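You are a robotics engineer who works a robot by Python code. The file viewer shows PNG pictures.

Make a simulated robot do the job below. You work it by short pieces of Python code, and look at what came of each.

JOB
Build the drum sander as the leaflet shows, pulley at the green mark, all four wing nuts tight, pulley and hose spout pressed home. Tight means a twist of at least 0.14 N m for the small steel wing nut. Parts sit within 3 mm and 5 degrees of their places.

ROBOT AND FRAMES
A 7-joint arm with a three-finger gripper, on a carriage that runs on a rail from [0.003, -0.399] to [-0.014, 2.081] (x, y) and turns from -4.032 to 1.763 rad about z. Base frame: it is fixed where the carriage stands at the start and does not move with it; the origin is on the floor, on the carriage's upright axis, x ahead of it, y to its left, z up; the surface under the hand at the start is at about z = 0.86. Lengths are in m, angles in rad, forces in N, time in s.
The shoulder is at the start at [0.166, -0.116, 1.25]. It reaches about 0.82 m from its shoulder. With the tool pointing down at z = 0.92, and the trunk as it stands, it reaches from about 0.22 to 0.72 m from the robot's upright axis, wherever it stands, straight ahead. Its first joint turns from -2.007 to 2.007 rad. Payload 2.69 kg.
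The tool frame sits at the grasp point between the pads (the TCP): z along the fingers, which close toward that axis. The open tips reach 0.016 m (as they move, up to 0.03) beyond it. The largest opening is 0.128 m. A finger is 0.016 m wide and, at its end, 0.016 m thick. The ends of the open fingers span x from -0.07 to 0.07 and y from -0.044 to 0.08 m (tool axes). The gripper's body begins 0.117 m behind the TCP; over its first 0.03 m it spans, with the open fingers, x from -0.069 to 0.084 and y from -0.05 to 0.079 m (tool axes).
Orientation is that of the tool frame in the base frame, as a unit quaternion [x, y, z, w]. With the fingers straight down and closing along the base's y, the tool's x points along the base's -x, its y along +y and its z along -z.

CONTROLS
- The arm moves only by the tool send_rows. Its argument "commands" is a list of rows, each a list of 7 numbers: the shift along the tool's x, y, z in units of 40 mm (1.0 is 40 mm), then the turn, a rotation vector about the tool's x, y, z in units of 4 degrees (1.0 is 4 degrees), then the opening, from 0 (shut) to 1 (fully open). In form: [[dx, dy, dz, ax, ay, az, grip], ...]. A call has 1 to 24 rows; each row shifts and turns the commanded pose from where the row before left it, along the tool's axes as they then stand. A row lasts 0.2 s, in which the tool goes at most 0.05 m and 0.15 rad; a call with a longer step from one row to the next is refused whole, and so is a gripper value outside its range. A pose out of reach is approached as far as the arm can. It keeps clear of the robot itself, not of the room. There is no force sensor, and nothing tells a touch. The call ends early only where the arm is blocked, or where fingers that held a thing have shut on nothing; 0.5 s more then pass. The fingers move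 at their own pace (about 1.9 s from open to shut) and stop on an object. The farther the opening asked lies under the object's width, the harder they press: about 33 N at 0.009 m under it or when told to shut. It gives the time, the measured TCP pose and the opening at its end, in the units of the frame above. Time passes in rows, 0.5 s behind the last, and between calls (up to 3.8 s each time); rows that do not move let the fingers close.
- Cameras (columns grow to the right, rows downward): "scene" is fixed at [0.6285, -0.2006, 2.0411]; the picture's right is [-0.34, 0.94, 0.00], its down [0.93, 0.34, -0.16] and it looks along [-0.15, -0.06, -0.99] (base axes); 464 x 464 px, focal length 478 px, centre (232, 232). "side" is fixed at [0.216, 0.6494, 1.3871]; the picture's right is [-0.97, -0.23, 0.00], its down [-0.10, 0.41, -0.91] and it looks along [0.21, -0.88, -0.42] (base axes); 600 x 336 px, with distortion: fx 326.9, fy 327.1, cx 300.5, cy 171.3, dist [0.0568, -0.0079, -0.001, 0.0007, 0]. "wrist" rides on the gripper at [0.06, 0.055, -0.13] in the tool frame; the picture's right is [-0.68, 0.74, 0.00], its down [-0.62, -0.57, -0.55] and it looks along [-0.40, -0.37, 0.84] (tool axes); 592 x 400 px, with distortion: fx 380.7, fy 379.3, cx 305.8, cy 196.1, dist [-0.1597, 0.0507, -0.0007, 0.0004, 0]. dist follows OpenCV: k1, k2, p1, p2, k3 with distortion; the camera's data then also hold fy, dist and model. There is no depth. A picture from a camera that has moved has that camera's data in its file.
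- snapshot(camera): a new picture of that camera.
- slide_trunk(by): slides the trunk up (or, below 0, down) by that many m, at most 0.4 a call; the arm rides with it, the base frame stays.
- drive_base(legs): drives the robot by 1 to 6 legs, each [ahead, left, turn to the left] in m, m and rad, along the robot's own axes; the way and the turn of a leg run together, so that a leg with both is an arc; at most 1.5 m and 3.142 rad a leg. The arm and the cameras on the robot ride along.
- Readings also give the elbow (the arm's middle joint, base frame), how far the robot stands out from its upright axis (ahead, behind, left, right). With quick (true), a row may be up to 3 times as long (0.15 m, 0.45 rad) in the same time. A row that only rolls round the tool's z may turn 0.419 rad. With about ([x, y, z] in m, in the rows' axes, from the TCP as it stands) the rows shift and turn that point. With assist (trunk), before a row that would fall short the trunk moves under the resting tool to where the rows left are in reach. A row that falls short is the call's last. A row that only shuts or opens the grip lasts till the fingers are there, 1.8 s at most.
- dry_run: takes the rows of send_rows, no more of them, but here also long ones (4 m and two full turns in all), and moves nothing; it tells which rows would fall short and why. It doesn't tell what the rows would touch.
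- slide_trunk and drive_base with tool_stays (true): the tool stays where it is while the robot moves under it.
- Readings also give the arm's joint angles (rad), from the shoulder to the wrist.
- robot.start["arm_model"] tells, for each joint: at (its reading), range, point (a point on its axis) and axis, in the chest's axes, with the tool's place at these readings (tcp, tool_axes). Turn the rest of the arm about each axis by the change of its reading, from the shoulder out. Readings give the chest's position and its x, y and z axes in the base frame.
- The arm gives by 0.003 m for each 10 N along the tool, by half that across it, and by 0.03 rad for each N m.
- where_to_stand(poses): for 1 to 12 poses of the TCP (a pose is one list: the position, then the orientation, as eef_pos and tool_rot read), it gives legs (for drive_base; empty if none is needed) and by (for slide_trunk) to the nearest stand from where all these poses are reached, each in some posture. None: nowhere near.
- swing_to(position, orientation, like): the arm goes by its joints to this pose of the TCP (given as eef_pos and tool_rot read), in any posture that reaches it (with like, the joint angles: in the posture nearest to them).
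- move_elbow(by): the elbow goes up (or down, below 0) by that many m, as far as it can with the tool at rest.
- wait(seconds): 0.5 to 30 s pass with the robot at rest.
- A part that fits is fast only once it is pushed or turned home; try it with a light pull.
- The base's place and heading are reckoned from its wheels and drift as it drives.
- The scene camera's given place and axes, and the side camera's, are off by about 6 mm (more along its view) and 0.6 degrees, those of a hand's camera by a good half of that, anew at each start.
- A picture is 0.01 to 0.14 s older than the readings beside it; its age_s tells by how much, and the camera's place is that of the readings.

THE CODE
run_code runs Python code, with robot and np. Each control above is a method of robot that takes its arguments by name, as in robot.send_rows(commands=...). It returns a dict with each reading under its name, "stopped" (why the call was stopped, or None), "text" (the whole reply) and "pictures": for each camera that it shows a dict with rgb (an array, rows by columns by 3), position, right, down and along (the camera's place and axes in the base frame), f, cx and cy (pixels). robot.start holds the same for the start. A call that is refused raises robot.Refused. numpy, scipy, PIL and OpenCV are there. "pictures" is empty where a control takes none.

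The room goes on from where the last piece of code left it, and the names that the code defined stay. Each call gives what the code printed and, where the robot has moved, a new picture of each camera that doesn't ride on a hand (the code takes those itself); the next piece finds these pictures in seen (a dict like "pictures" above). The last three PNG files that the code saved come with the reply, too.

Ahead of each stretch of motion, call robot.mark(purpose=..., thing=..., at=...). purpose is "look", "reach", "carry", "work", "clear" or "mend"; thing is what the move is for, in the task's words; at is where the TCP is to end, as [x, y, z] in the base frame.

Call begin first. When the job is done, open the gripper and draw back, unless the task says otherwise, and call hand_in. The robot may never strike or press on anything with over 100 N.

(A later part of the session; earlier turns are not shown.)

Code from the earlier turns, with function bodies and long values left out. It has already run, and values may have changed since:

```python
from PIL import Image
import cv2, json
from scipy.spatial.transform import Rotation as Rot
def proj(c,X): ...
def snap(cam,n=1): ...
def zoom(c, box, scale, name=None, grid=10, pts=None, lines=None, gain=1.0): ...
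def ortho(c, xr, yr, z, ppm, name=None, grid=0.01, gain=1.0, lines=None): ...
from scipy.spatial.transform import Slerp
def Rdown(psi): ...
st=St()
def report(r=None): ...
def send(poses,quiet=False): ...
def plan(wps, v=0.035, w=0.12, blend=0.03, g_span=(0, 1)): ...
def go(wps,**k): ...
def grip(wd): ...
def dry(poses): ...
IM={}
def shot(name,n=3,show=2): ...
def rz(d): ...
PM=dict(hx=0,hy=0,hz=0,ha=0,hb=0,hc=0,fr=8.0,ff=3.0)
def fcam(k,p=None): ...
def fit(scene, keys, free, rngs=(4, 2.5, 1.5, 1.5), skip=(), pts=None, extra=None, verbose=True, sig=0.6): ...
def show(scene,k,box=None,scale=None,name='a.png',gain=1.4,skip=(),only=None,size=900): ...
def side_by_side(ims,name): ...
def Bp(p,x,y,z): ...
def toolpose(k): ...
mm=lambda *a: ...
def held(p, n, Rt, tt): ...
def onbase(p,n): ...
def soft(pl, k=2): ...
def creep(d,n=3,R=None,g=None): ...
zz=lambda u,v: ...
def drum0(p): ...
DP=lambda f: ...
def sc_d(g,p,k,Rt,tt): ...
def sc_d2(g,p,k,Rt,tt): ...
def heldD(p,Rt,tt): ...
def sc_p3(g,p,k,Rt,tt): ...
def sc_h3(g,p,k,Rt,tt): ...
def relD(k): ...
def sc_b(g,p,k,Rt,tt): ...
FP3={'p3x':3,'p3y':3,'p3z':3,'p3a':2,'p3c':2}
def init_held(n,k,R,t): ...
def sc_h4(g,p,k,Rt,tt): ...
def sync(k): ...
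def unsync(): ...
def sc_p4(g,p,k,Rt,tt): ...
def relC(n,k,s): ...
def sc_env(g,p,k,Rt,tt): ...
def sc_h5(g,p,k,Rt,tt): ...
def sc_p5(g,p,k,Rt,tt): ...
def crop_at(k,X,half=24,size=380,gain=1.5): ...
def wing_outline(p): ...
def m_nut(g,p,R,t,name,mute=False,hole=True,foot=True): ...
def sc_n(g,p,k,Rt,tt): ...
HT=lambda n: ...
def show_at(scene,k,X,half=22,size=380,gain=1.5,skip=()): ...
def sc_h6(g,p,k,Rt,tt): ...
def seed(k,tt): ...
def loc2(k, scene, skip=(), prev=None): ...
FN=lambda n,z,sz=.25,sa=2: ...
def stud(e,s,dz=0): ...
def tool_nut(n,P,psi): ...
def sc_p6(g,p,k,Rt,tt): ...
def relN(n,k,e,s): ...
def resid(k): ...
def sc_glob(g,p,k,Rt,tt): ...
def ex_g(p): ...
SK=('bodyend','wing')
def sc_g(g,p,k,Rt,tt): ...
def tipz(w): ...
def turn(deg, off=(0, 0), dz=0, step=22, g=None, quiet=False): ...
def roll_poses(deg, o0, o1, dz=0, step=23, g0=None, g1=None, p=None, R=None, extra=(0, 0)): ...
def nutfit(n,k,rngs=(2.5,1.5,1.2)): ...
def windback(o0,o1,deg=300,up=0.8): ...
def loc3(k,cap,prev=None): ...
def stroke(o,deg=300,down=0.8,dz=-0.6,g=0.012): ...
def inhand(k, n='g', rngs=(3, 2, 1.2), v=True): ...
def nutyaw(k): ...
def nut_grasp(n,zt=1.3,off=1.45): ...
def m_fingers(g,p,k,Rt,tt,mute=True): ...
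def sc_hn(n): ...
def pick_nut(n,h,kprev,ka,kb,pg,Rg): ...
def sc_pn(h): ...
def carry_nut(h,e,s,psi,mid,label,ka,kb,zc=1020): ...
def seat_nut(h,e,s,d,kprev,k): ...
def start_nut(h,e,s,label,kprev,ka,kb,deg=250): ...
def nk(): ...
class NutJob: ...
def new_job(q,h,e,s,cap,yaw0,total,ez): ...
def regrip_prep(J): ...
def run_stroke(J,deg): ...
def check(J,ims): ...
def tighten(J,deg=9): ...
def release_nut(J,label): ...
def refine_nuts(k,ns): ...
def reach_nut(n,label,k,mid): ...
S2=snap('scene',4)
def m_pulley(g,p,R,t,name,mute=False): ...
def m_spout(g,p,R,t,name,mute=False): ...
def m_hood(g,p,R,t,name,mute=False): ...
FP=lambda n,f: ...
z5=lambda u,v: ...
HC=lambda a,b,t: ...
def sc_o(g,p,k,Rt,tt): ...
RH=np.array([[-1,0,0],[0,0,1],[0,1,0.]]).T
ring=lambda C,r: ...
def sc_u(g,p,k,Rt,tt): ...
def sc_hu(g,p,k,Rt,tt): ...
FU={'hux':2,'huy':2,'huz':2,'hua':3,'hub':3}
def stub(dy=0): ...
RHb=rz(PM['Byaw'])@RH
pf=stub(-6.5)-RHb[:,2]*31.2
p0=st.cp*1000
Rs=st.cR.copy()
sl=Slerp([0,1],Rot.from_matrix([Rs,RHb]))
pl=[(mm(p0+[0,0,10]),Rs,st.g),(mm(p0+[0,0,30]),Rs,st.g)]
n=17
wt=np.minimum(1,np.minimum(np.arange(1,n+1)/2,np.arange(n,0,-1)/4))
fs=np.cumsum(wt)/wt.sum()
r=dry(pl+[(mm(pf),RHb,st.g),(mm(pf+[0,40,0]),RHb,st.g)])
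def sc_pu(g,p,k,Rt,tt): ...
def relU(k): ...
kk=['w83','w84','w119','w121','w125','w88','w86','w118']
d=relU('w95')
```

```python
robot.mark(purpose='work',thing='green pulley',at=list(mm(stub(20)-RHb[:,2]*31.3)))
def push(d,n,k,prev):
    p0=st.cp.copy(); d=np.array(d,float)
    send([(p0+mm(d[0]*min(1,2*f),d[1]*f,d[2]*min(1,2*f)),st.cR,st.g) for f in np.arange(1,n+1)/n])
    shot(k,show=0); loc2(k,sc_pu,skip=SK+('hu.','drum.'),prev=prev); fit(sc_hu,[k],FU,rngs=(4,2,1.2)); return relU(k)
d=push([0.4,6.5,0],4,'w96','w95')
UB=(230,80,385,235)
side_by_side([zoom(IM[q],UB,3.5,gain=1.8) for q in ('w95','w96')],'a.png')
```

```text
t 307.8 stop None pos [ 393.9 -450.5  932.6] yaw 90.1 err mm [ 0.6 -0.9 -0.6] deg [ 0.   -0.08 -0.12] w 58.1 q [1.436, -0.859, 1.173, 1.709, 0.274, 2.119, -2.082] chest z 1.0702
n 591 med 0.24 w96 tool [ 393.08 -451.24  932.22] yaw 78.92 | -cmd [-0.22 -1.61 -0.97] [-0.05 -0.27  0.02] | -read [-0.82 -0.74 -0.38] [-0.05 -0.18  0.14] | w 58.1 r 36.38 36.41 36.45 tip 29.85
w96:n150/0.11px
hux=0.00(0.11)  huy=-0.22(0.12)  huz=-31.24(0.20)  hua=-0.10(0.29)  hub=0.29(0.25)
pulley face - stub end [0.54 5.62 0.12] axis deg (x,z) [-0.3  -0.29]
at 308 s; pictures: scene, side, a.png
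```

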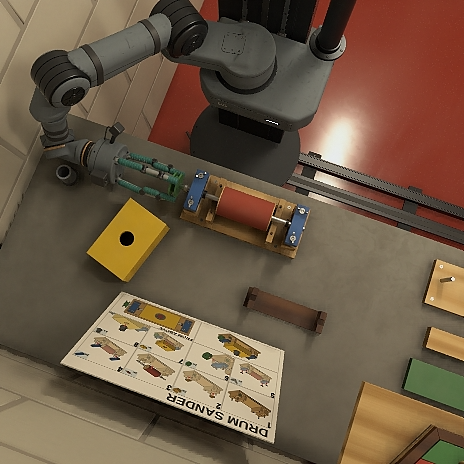

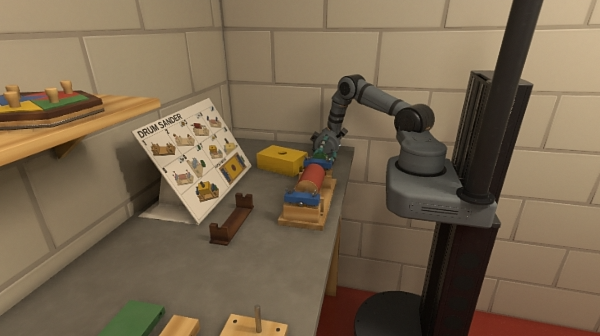

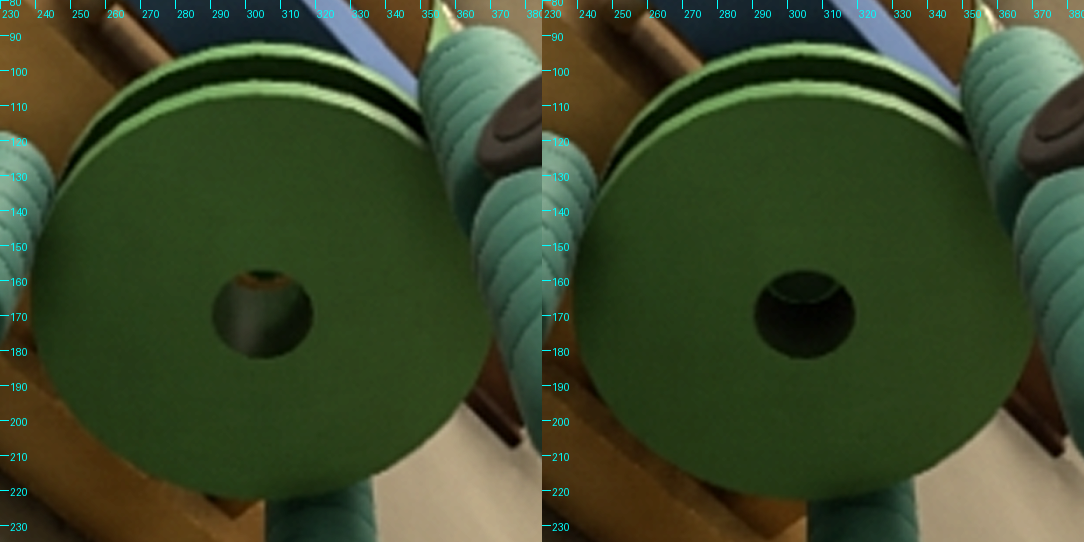

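```python
d=push([-0.4,14,0],5,'w97','w96')
fit(sc_pu,['w97'],{'p3y':3},rngs=(3,2,1.2),skip=('wing','hu.'))
side_by_side([zoom(IM['w97'],UB,3.5,gain=1.8),zoom(snap('scene',3),(150,160,230,230),7.7,gain=1.4)],'a.png')
```

```text
t 309.1 stop None pos [ 392.9 -437.2  933.4] yaw 26.7 err mm [-0.  -1.6  0.2] deg [-0.16 -0.08 -0.12] w 58.1 q [1.436, -0.887, 1.157, 1.759, 0.323, 2.079, -2.086] chest z 1.0702
n 592 med 0.25 w97 tool [ 391.99 -437.87  932.6 ] yaw 17.61 | -cmd [-0.92 -2.23 -0.59] [-0.2  -0.07  0.03] | -read [-0.91 -0.67 -0.8 ] [-0.04  0.02  0.15] | w 58.1 r 36.37 36.44 36.45 tip 29.94
w97:n150/0.16px
hux=-0.00(0.11)  huy=-0.20(0.13)  huz=-31.27(0.23)  hua=-0.08(0.32)  hub=0.33(0.26)
pulley face - stub end [-0.48 19.04  0.4 ] axis deg (x,z) [-0.35 -0.42]
w97:n665/0.26px
p3y=0.50(0.39)
at 309 s; pictures: scene, side, a.png
```

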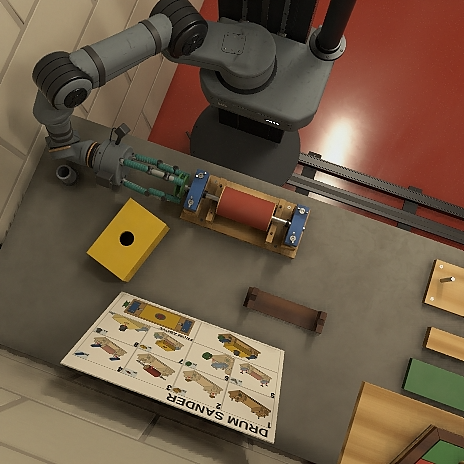

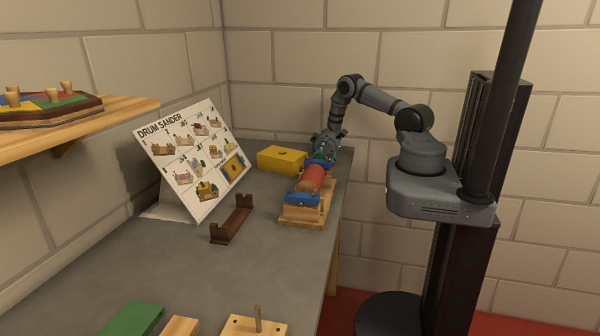

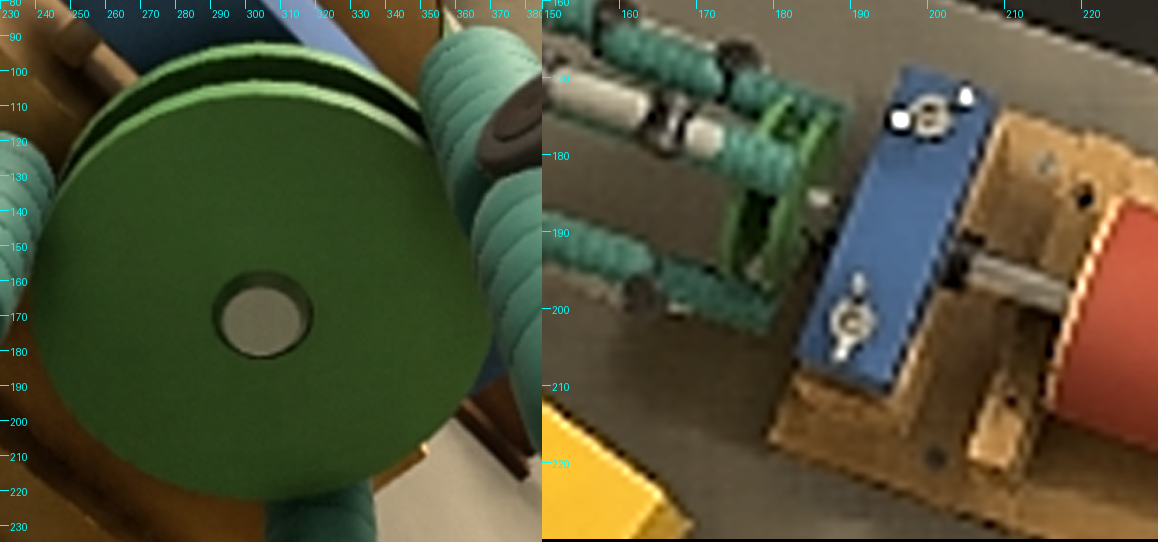

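```python
PM['p3y']=-0.94
def drum_shift(Snew,Sref=S2):
    # shift of the drum along y between two scene pictures, from the profile along its top
    c=fcam('S'); ys=np.arange(-80,80,.25); out=[]
    for S_ in (Sref,Snew):
        pr=0
        for x in np.linspace(-18,18,9):
            uv=proj(c,np.array([Bp(PM,x,y,72.5+np.sqrt(35**2-x*x)) for y in ys])).astype(np.float32); a=cv2.remap(S_['rgb'].astype(np.float32),uv[None,:,0],uv[None,:,1],cv2.INTER_CUBIC)[0]; pr=pr+(a[:,0]-a[:,1])/(a[:,0]+a[:,1]+1)
        out.append(np.gradient(pr))
    cc=[np.dot(out[0][30:-30],np.roll(out[1],-s)[30:-30]) for s in range(-24,25)]; return (np.argmax(cc)-24)*.25
print('drum shift',drum_shift(snap('scene',3)))
d=push([0.3,7,-0.2],4,'w98','w97')
Sx=snap('scene',3); print('drum shift',drum_shift(Sx))
side_by_side([zoom(IM[q],(280,145,330,195),8,gain=2) for q in ('w97','w98')]+[zoom(Sx,(150,160,230,230),5.7,gain=1.4)],'a.png')
```

```text
drum shift 0.5
t 310.1 stop None pos [ 392.5 -435.   932.7] yaw 45.0 err mm [-0.7 -6.4 -0.3] deg [-0.08 -0.08 -0.28] w 58.1 q [1.433, -0.89, 1.159, 1.766, 0.333, 2.072, -2.089] chest z 1.0704
n 592 med 0.24 w98 tool [ 392.4  -435.51  932.07] yaw 71.01 | -cmd [-0.8  -6.88 -0.92] [-0.05 -0.14 -0.05] | -read [-0.1  -0.51 -0.63] [ 0.03 -0.06  0.24] | w 58.1 r 36.38 36.45 36.46 tip 29.91
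w98:n146/0.16px
hux=0.01(0.12)  huy=-0.22(0.14)  huz=-31.31(0.25)  hua=-0.03(0.33)  hub=0.29(0.27)
pulley face - stub end [ 0.   21.43 -0.08] axis deg (x,z) [-0.23 -0.22]
drum shift 1.75
at 310 s; pictures: scene, side, a.png
```

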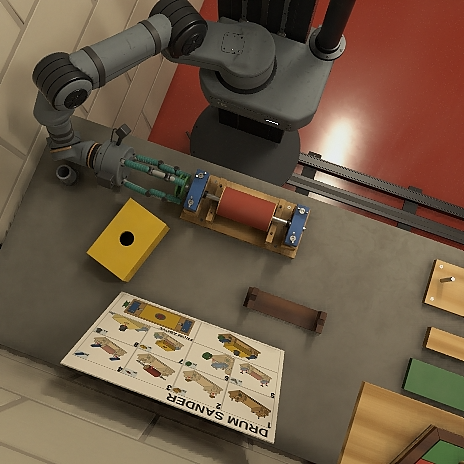

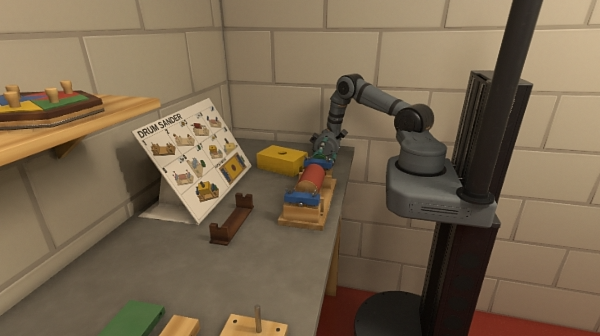

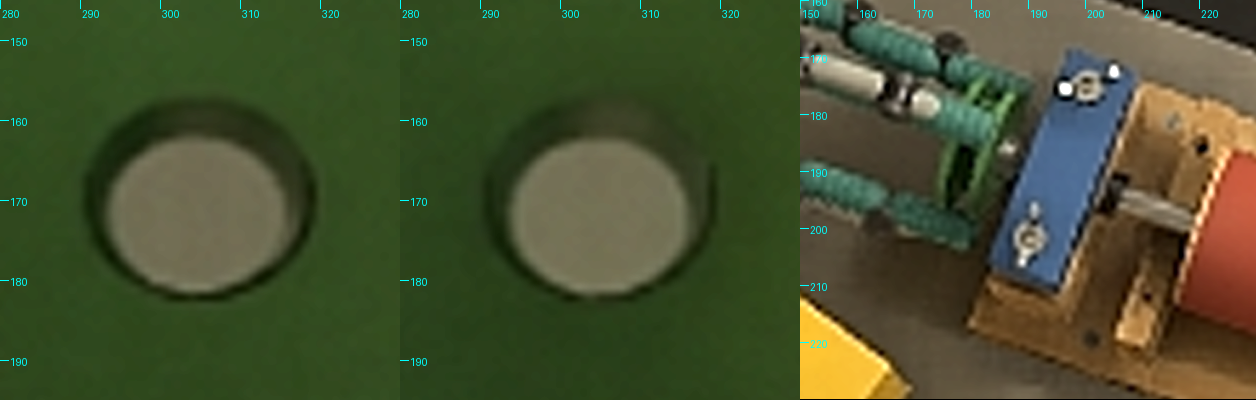

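```python
d=push([0,6,0],3,'w99','w98')
Sx=snap('scene',3); print('drum shift',drum_shift(Sx))
side_by_side([zoom(IM[q],(280,145,330,195),8,gain=2) for q in ('w98','w99')]+[zoom(Sx,(150,160,230,230),5.7,gain=1.4)],'a.png')
```

```text
t 311.0 stop None pos [ 392.  -435.   932.9] yaw 45.1 err mm [ -1.2 -12.4  -0.1] deg [-0.16 -0.16 -0.2 ] w 58.1 q [1.433, -0.894, 1.154, 1.775, 0.34, 2.065, -2.089] chest z 1.0709
n 590 med 0.25 w99 tool [ 392.07 -435.43  932.28] yaw 62.05 | -cmd [ -1.14 -12.8   -0.7 ] [-0.09 -0.17 -0.1 ] | -read [ 0.07 -0.43 -0.62] [ 0.07 -0.01  0.1 ] | w 58.1 r 36.37 36.46 36.46 tip 29.91
w99:n149/0.15px
hux=-0.00(0.12)  huy=-0.21(0.13)  huz=-31.21(0.24)  hua=-0.08(0.33)  hub=0.27(0.27)
pulley face - stub end [-0.31 21.41  0.13] axis deg (x,z) [-0.16 -0.31]
drum shift 1.25
at 311 s; pictures: scene, side, a.png
```

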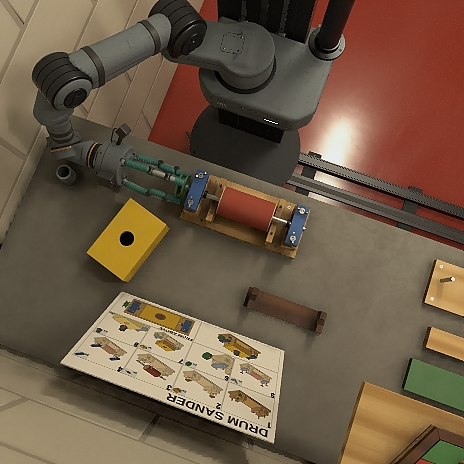

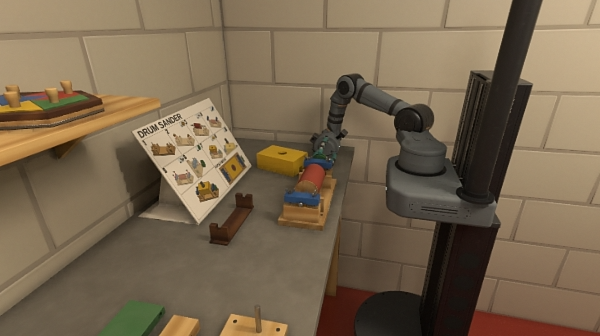

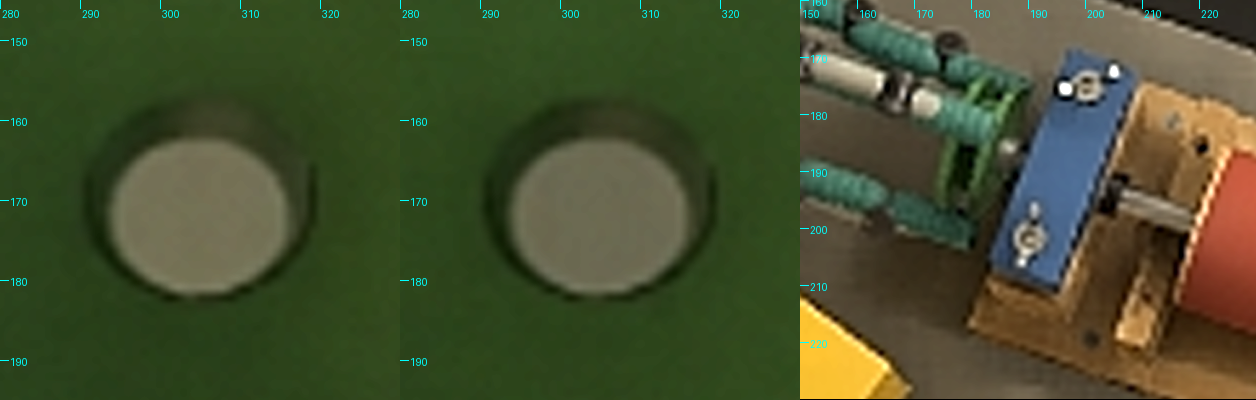

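```python
d=push([0,-15.0,0],5,'w130','w99')
Sx=snap('scene',3); print('drum shift',drum_shift(Sx))
side_by_side([zoom(IM[q],(280,145,330,195),8,gain=2) for q in ('w99','w130')]+[zoom(Sx,(150,160,230,230),5.7,gain=1.4)],'a.png')
```

```text
t 312.3 stop None pos [ 393.6 -438.7  933.2] yaw 26.8 err mm [ 0.4 -1.1  0.2] deg [-0.16 -0.08  0.04] w 58.1 q [1.428, -0.874, 1.159, 1.752, 0.312, 2.086, -2.086] chest z 1.0695
n 599 med 0.23 w130 tool [ 392.56 -439.88  932.88] yaw 39.14 | -cmd [-0.65 -2.24 -0.11] [-0.14 -0.11  0.08] | -read [-1.04 -1.18 -0.32] [ 0.02 -0.03  0.04] | w 58.1 r 36.37 36.45 36.46 tip 29.94
w130:n147/0.16px
hux=-0.01(0.11)  huy=-0.15(0.13)  huz=-31.09(0.23)  hua=0.02(0.31)  hub=0.17(0.27)
pulley face - stub end [ 0.05 16.84  0.77] axis deg (x,z) [-0.24 -0.26]
drum shift -2.0
at 312 s; pictures: scene, side, a.png
```

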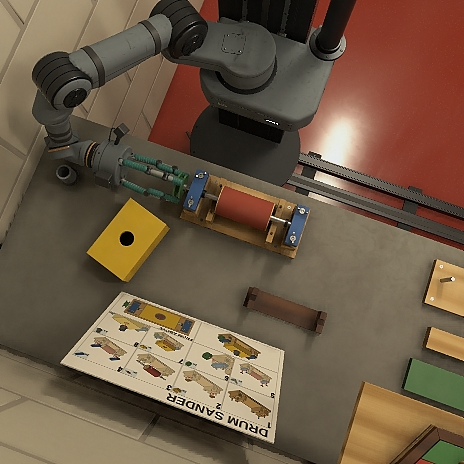

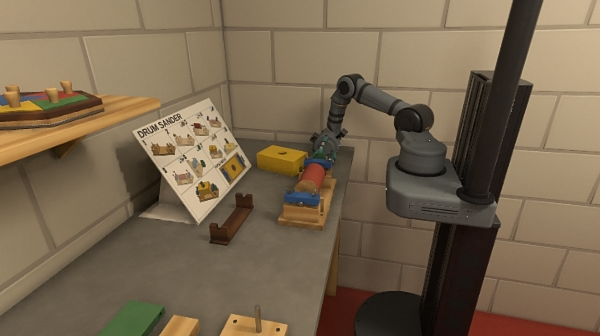

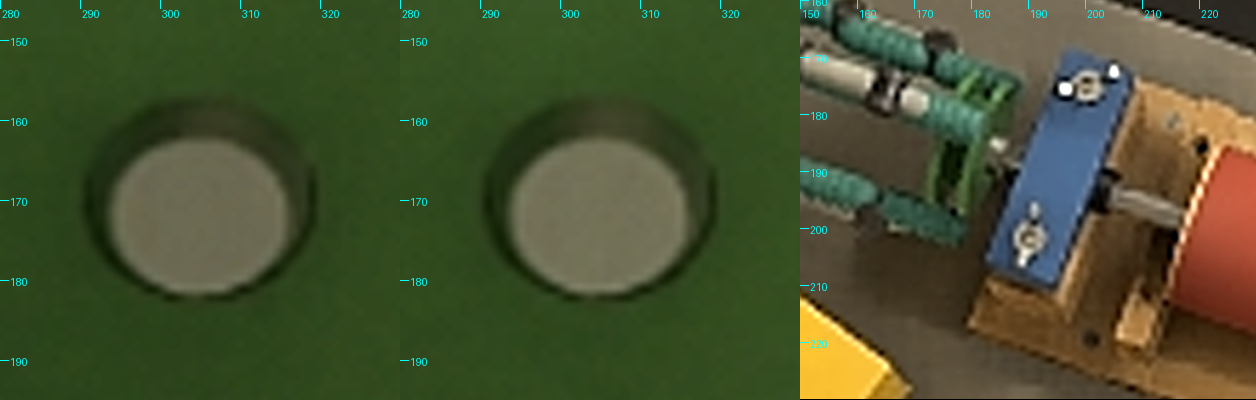

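```python
d=push([0,4.0,-0.9],3,'w131','w130')
Sx=snap('scene',4); print('drum shift',drum_shift(Sx))
```

```text
t 313.2 stop None pos [ 392.2 -437.7  931.9] yaw 26.8 err mm [-1.  -4.1 -0.2] deg [-0.16 -0.08  0.04] w 58.1 q [1.426, -0.876, 1.161, 1.758, 0.319, 2.08, -2.087] chest z 1.0696
n 593 med 0.23 w131 tool [ 392.58 -438.2   932.55] yaw 66.21 | -cmd [-0.62 -4.57  0.47] [-0.06 -0.14  0.04] | -read [ 0.38 -0.5   0.65] [ 0.1  -0.06  0.  ] | w 58.1 r 36.36 36.42 36.46 tip 29.92
w131:n148/0.16px
hux=-0.01(0.11)  huy=-0.17(0.14)  huz=-31.15(0.25)  hua=-0.05(0.33)  hub=0.25(0.27)
pulley face - stub end [ 0.1  18.58  0.46] axis deg (x,z) [-0.29 -0.25]
drum shift 1.5
at 313 s; pictures: scene, side
```

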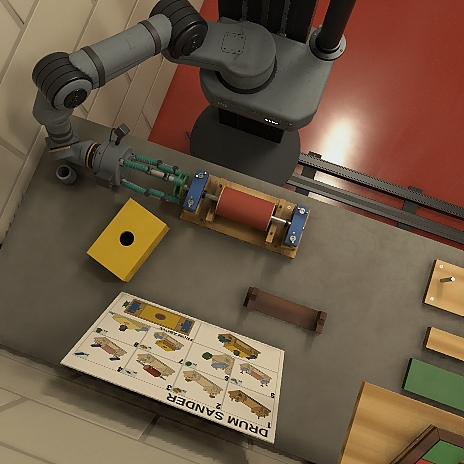

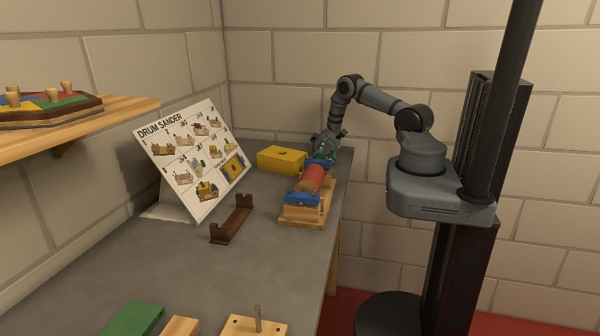

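```python
def drum_shift2(Snew,Sref=S2,plot=None):
    c=fcam('S'); res=[]
    for (ya,yb,xs,zf) in ((-70,-52,np.linspace(-15,15,13),lambda x:72.5+np.sqrt(35**2-x*x)),(52,70,np.linspace(-15,15,13),lambda x:72.5+np.sqrt(35**2-x*x)),(-106,-90,np.linspace(-3,3,5),lambda x:79),(90,106,np.linspace(-3,3,5),lambda x:79)):
        def prof(S_,s):
            ys=np.arange(ya,yb,.5)+s; uv=proj(c,np.array([[Bp(PM,x,y,zf(x)) for y in ys] for x in xs])).astype(np.float32)
            a=cv2.remap(S_['rgb'].astype(np.float32)@np.float32([.3,.59,.11]),uv[...,0],uv[...,1],cv2.INTER_CUBIC).mean(0); return (a-a.mean())/a.std()
        r0=prof(Sref,0); ss=np.arange(-5,5,.2); res.append(round(ss[np.argmax([r0@prof(Snew,s) for s in ss])],1))
    return res
Sx=snap('scene',6); print(drum_shift2(Sx))
ims_=[]
for S_ in (S2,Sx):
    c=dict(fcam('S')); c['rgb']=S_['rgb']; c['position']=c['position']/1000
    ims_.append(ortho(c,(0.35,0.435),(-0.44,-0.09),0.94,4400,None,grid=None,gain=1.4))
o=Image.new('RGB',(ims_[0].width,ims_[0].height*2)); o.paste(ims_[0],(0,0)); o.paste(ims_[1],(0,ims_[0].height)); o.save('a.png')
```

```text
[np.float64(-0.6), np.float64(-0.6), np.float64(-1.8), np.float64(-0.8)]
at 313 s; pictures: a.png
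```

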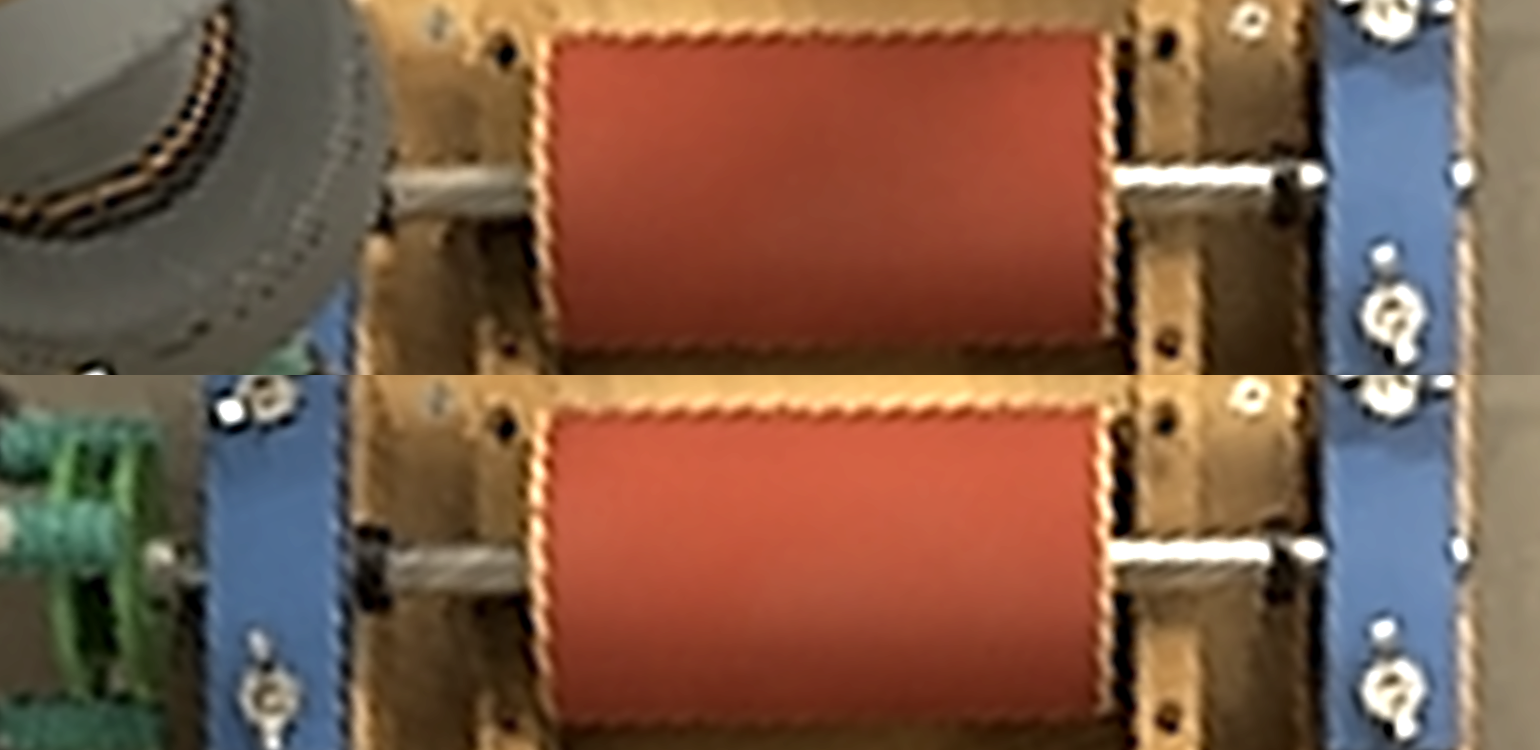

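```python
d=push([0,3.6,0],2,'w132','w131'); print('drum y',d[1]-20.23, drum_shift2(snap('scene',4)))
d=push([0,-6.8,0],3,'w133','w132'); print('drum y',d[1]-20.23, drum_shift2(snap('scene',4)))
side_by_side([zoom(IM[q],(280,145,330,195),8,gain=2) for q in ('w99','w132','w133')],'a.png')
```

```text
t 313.7 stop None pos [ 394.  -434.2  932.6] yaw 90.2 err mm [ 0.8 -4.2  0.5] deg [ 0.   -0.16 -0.04] w 58.1 q [1.426, -0.881, 1.159, 1.768, 0.33, 2.072, -2.091] chest z 1.0705
n 598 med 0.26 w132 tool [ 392.38 -435.48  932.1 ] yaw 86.31 | -cmd [-0.82 -5.45  0.02] [-0.01 -0.19 -0.02] | -read [-1.62 -1.28 -0.5 ] [-0.01 -0.03  0.03] | w 58.1 r 36.39 36.47 36.46 tip 29.92
w132:n146/0.17px
hux=-0.00(0.12)  huy=-0.19(0.13)  huz=-31.16(0.25)  hua=-0.04(0.32)  hub=0.25(0.27)
pulley face - stub end [-5.000e-02  2.131e+01  1.000e-02] axis deg (x,z) [-0.22 -0.19]
drum y 1.080114104697774 [np.float64(2.0), np.float64(1.8), np.float64(1.2), np.float64(2.0)]
t 314.6 stop None pos [ 393.4 -436.8  932.1] yaw 63.6 err mm [0.2 0.  0. ] deg [-0.08 -0.16 -0.04] w 58.1 q [1.424, -0.873, 1.162, 1.758, 0.318, 2.082, -2.089] chest z 1.0696
n 595 med 0.26 w133 tool [ 392.52 -437.51  932.16] yaw 81.10 | -cmd [-0.68 -0.67  0.07] [-0.02 -0.16  0.03] | -read [-0.88 -0.71  0.06] [0.06 0.01 0.07] | w 58.1 r 36.37 36.43 36.46 tip 29.91
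w133:n148/0.15px
hux=0.00(0.11)  huy=-0.20(0.13)  huz=-31.22(0.24)  hua=-0.04(0.32)  hub=0.27(0.26)
pulley face - stub end [ 0.06 19.34  0.06] axis deg (x,z) [-0.29 -0.21]
drum y -0.8897069796039858 [np.float64(0.0), np.float64(0.0), np.float64(-1.2), np.float64(0.0)]
at 315 s; pictures: scene, side, a.png
```

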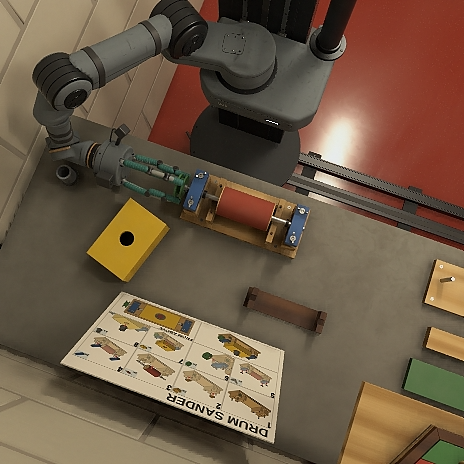

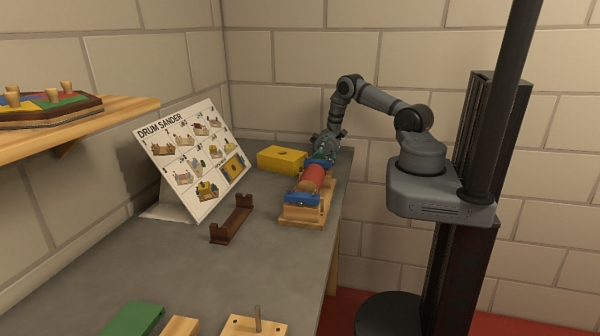

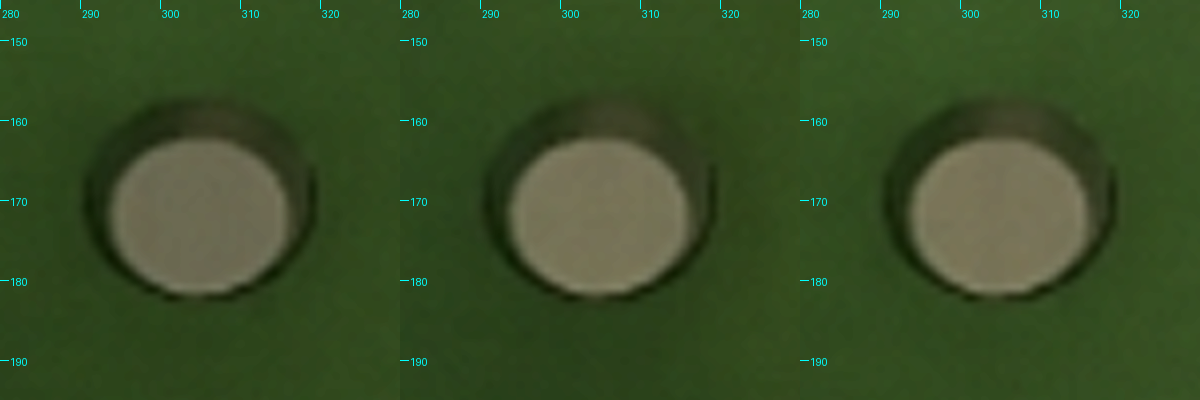

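```python
import inspect
report()
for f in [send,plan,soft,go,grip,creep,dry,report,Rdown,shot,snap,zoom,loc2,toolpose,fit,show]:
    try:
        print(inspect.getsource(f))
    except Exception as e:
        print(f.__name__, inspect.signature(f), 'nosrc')
```

```text
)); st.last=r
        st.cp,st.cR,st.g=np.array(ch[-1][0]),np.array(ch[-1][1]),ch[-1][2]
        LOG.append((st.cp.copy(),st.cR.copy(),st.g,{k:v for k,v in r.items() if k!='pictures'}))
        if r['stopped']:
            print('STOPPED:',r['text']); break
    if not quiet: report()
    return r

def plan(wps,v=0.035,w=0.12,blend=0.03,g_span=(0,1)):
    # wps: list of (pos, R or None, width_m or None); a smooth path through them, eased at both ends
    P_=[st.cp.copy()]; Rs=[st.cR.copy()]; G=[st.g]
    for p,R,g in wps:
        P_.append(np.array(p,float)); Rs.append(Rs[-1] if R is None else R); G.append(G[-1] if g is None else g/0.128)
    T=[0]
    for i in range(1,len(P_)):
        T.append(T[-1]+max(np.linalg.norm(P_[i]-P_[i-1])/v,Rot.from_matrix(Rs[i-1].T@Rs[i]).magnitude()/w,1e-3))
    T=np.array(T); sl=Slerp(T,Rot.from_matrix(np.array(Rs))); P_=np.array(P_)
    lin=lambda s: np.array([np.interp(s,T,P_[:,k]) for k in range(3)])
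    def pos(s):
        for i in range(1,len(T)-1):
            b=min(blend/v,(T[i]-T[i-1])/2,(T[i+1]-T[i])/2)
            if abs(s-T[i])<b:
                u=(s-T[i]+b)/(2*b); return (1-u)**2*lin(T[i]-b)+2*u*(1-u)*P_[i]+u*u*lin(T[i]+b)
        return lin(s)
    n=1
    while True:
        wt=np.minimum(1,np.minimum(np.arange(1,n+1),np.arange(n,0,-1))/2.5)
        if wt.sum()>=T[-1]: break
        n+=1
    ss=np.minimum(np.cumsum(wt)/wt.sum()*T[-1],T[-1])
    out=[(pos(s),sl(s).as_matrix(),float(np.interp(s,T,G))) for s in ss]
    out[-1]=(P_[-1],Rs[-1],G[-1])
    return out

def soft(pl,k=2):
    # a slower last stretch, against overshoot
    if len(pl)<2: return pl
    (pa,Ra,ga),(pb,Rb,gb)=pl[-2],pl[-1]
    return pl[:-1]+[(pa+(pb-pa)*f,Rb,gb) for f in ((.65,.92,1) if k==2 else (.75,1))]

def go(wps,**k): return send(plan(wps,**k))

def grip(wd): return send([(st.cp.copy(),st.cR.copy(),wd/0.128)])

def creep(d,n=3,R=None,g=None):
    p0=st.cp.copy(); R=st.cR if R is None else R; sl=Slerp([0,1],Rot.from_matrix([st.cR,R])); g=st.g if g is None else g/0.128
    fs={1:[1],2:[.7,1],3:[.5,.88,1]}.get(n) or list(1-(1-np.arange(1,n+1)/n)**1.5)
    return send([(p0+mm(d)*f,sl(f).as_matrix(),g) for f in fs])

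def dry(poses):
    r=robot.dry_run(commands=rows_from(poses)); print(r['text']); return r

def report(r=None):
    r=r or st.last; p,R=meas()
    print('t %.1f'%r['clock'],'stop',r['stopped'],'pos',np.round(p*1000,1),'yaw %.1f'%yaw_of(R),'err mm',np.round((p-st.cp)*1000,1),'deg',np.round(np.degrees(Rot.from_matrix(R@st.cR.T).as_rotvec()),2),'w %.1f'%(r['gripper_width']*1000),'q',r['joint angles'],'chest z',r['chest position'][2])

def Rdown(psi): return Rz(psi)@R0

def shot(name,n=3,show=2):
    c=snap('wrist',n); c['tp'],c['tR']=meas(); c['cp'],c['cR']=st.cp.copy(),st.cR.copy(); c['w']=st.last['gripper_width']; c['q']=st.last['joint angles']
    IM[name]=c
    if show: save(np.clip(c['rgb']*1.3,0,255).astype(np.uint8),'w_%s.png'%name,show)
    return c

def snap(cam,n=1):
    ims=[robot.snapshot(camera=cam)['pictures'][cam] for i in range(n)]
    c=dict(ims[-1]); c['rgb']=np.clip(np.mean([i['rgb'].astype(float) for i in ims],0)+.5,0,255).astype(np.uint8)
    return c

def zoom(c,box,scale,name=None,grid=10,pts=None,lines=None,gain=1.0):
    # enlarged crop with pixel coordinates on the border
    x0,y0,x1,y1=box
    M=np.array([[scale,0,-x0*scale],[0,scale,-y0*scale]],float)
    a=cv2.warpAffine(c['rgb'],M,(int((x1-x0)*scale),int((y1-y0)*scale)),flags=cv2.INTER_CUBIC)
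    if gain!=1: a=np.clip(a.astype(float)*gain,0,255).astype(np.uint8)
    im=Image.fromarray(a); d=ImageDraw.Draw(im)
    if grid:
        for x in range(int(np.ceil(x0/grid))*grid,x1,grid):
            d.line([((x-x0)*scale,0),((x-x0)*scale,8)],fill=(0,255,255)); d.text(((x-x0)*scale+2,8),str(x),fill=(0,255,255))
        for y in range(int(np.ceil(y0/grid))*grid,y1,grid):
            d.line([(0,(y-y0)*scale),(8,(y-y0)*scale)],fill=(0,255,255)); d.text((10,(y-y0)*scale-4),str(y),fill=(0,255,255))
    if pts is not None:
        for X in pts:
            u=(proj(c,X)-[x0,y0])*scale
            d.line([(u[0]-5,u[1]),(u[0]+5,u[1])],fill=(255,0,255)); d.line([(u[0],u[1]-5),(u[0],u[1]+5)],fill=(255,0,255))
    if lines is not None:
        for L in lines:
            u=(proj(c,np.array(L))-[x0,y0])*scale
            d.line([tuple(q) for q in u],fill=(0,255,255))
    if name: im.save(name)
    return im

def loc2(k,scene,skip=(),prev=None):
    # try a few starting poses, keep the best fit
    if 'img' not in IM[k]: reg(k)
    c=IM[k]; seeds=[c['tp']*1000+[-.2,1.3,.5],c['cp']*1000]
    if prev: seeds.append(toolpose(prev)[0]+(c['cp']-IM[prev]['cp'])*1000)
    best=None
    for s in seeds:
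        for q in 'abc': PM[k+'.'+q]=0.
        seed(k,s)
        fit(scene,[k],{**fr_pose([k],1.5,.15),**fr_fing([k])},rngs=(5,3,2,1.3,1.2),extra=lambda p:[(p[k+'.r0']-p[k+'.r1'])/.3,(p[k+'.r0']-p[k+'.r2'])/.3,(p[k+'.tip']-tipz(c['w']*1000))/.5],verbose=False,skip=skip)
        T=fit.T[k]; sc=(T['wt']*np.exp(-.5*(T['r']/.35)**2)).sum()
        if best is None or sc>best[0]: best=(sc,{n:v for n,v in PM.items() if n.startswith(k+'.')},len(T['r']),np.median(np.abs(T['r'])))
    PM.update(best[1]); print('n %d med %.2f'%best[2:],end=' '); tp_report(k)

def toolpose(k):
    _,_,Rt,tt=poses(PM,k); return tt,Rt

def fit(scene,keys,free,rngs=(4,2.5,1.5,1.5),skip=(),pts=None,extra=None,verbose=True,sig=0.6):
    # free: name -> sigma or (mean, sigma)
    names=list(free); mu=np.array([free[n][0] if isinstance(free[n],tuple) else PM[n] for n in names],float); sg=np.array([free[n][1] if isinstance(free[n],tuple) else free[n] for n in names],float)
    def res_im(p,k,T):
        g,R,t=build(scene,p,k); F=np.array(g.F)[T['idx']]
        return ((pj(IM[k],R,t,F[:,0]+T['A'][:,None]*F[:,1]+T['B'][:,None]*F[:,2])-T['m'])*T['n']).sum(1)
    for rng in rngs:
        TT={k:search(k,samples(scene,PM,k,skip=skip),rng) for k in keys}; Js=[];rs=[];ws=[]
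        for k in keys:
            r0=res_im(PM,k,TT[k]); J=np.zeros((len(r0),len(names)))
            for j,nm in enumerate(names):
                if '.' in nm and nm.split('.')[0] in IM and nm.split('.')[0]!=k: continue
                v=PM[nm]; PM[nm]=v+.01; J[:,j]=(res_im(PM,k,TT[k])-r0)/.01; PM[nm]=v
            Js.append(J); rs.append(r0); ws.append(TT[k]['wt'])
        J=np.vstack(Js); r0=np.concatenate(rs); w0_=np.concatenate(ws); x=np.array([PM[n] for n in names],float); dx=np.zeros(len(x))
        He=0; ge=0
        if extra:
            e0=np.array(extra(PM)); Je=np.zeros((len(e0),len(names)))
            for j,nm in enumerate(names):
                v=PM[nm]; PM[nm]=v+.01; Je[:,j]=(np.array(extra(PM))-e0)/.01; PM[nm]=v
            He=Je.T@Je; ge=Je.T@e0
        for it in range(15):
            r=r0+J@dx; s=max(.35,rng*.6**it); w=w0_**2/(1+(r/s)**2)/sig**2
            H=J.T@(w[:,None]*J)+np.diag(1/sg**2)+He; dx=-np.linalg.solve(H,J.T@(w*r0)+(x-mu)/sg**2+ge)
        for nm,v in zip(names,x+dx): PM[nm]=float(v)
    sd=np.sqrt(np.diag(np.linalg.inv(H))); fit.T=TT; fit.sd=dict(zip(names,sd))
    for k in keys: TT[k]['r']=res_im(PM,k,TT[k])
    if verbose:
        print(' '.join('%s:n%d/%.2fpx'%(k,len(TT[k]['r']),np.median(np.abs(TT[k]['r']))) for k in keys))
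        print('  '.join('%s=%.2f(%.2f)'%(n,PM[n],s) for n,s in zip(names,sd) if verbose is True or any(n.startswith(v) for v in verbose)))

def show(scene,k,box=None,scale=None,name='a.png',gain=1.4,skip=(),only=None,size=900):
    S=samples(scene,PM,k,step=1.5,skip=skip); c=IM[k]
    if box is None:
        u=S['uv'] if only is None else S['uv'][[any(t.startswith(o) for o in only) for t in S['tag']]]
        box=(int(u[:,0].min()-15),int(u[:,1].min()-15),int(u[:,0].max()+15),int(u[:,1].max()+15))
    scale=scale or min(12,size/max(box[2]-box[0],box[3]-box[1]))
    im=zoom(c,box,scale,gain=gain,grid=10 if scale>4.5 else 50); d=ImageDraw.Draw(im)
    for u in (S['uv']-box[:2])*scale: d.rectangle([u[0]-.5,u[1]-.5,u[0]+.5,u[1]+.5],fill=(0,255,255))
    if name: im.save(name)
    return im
at 315 s; pictures: none, as the robot has not moved
```

```python
import os
print(os.getcwd()); print([f for f in sorted(os.listdir('.')) if not f.startswith('w_')])
cs=snap('scene',4); cd=snap('side',4)
zoom(cs,(0,0,464,464),2,'a.png',grid=50); zoom(cd,(0,0,600,336),2,'b.png',grid=50)
```

```text
/workdir/runs/start0
['.link', '.mark', '.new', '.shown', 'a.png', 'b.png', 'c.png', 'd.png', 'now.json', 'pics', 'printed.txt', 's.png', 'w.png']
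at 315 s; pictures: a.png, b.png
```

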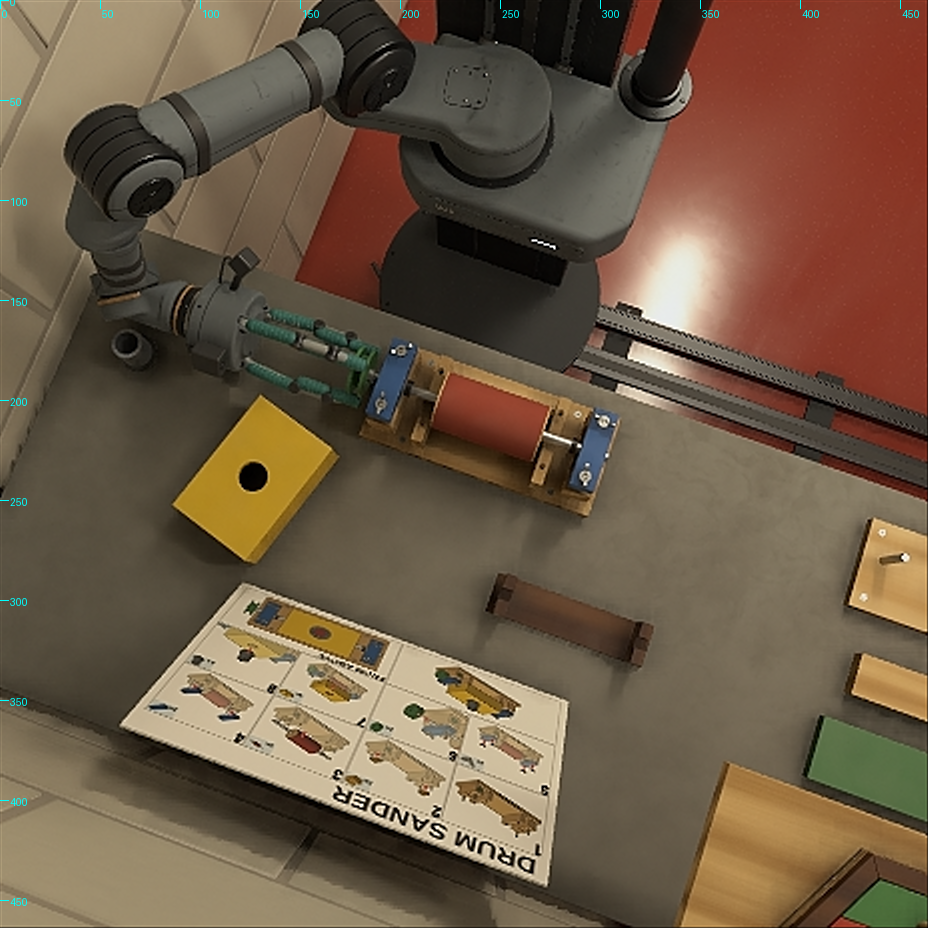

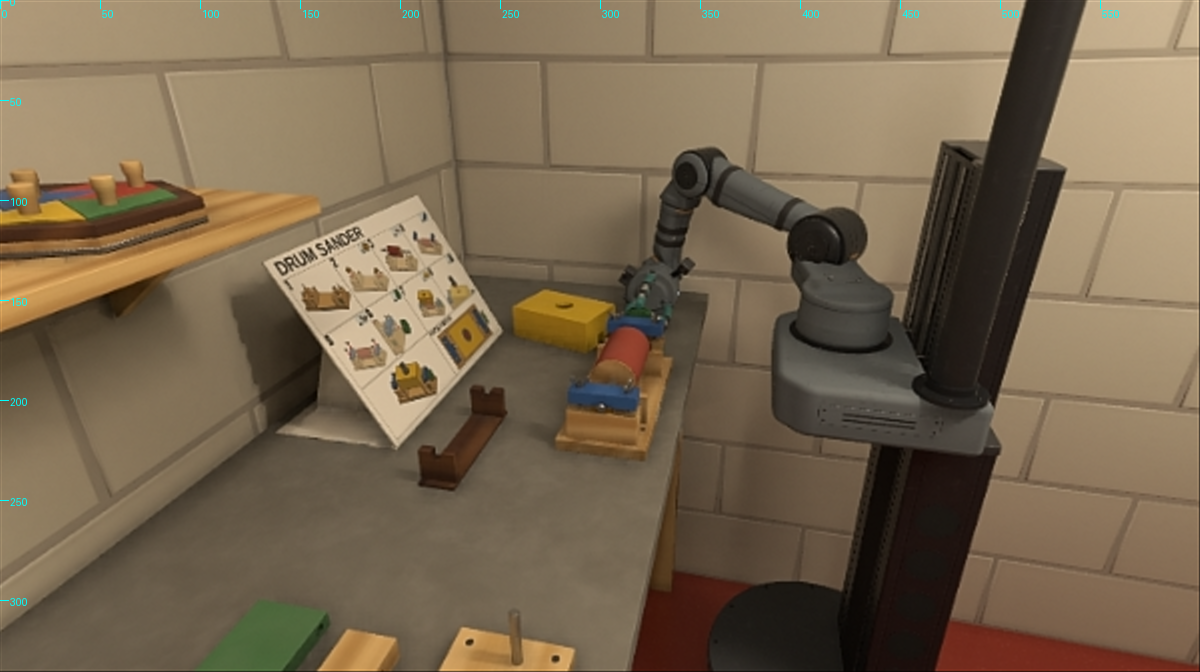

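```python
print(st.last['text'])
print({k:round(v,2) for k,v in PM.items() if k[0] in 'os' and '.' not in k})
cs=snap('scene',12)
src=np.float32([[274,442],[60,362],[122,291.5],[284,351]]); dst=np.float32([[0,0],[1300,0],[1300,950],[0,950]])
H=cv2.getPerspectiveTransform(src,dst)
Image.fromarray(cv2.warpPerspective(cs['rgb'],H,(1300,950),flags=cv2.INTER_LANCZOS4)).save('a.png')
# which wrist pictures show the hood?
good=[]
for k,c in IM.items():
    if not k.startswith('w') or 'position' not in c: continue
    try:
        u=proj(c,np.array([.5544,-.493,.92]))
        d=(np.array([.5544,-.493,.92])-np.array(c['position']))@np.array(c['along'])
        v=(np.array([.5544,-.493,.92])-np.array(c['position'])); 
        if d>0 and d/np.linalg.norm(v)>.72 and 0<u[0]<592 and 0<u[1]<400: good.append((k,np.round(u),round(d,2)))
    except Exception as e: pass
print(good)
```

```text
clock: 314.6
eef_pos: [0.3934, -0.4368, 0.9321]
tool_rot: [-0.003, 0.708, 0.707, -0.001]
gripper_width: 0.0581
joint angles: [1.424, -0.873, 1.162, 1.758, 0.318, 2.082, -2.089]
elbow: [0.3238, -0.6725, 1.1526]
joints allow a turn about the tool's z of: [5.061, -1.047]
trunk travel left (down, up): [-0.687, 0.303]
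robot x, y, heading: [0.0047, -0.3738, 0.002]
stands out: [0.461, 0.219, 2.664, 0.397]
chest position: [0.0028, -0.372, 1.0696]
chest axes: [[1.0, 0.0001, -0.0001], [-0.0001, 1.0, -0.0005], [0.0001, 0.0005, 1.0]]
{'sR': 18.38, 'sr': 13.94, 'sh': 53.61, 'sF': 22.07, 'sf0': 11.65, 'sf1': 16.56, 'sP': 14.81, 's0x': 454.22, 's0y': -701.29, 's0yaw': 0, 'oa': 83.19, 'ob': 54.99, 'oh': 61.03, 'orr': 17.84, 'onw': 10.98, 'onh': 21.9, 'o0x': 554.44, 'o0y': -492.95, 'o0yaw': -16.71}
[('w0', array([274., 171.]), np.float64(0.63)), ('w1', array([263., 249.]), np.float64(0.46)), ('w14', array([280., 363.]), np.float64(0.3)), ('w15', array([279., 371.]), np.float64(0.29)), ('w16', array([272., 370.]), np.float64(0.29)), ('w17', array([272., 370.]), np.float64(0.29)), ('w18', array([274., 372.]), np.float64(0.29)), ('w19', array([271., 372.]), np.float64(0.29)), ('w20', array([271., 374.]), np.float64(0.29)), ('w21', array([271., 375.]), np.float64(0.29)), ('w24', array([ 82., 374.]), np.float64(0.31)), ('w25', array([ 75., 385.]), np.float64(0.3)), ('w26', array([ 74., 392.]), np.float64(0.3)), ('w27', array([ 72., 394.]), np.float64(0.29)), ('w28', array([105., 327.]), np.float64(0.35)), ('w31', array([ 93., 259.]), np.float64(0.28)), ('w32', array([ 90., 264.]), np.float64(0.28)), ('w33', array([ 90., 263.]), np.float64(0.28)), ('w34', array([ 86., 267.]), np.float64(0.27)), ('w35', array([ 76., 284.]), np.float64(0.26)), ('w36', array([ 76., 283.]), np.float64(0.26)), ('w50', array([ 59., 391.]), np.float64(0.38)), ('w73', array([222., 342.]), np.float64(0.33)), ('w74', array([222., 353.]), np.float64(0.32)), ('w75', array([220., 351.]), np.float64(0.33)), ('w108', array([ 14., 236.]), np.float64(0.25)), ('w109', array([ 11., 236.]), np.float64(0.25)), ('w110', array([  9., 236.]),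 np.float64(0.25)), ('w111', array([ 13., 234.]), np.float64(0.25)), ('w83', array([ 75., 213.]), np.float64(0.25)), ('w84', array([ 75., 218.]), np.float64(0.25)), ('w85', array([ 72., 219.]), np.float64(0.24)), ('w119', array([ 25., 145.]), np.float64(0.21)), ('w120', array([ 23., 147.]), np.float64(0.21)), ('w121', array([ 18., 146.]), np.float64(0.21)), ('w122', array([ 20., 142.]), np.float64(0.21)), ('w89', array([519., 247.]), np.float64(0.26)), ('w90', array([509., 253.]), np.float64(0.26))]
at 315 s; pictures: a.png
```

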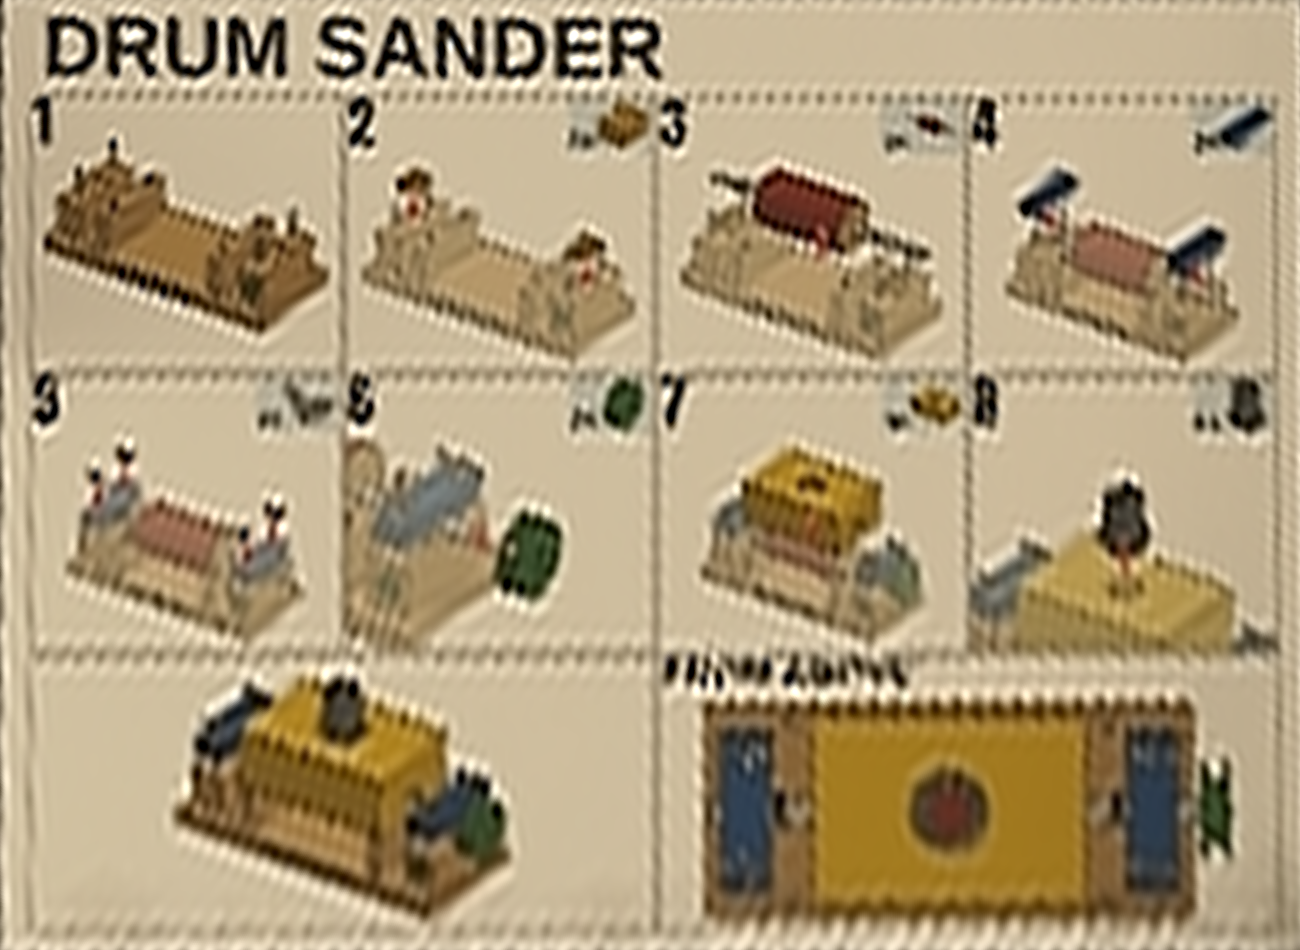

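```python
print(PM['fr'],PM['ff'])
zoom(IM['w1'],(150,150,400,350),4,'a.png',gain=1.4,grid=50)
zoom(IM['w83'],(0,100,250,350),4,'b.png',gain=1.4,grid=50)
zoom(IM['w89'],(380,130,592,380),4,'c.png',gain=1.4,grid=50)
```

```text
7.791576112294762 2.5
at 315 s; pictures: a.png, b.png, c.png
```

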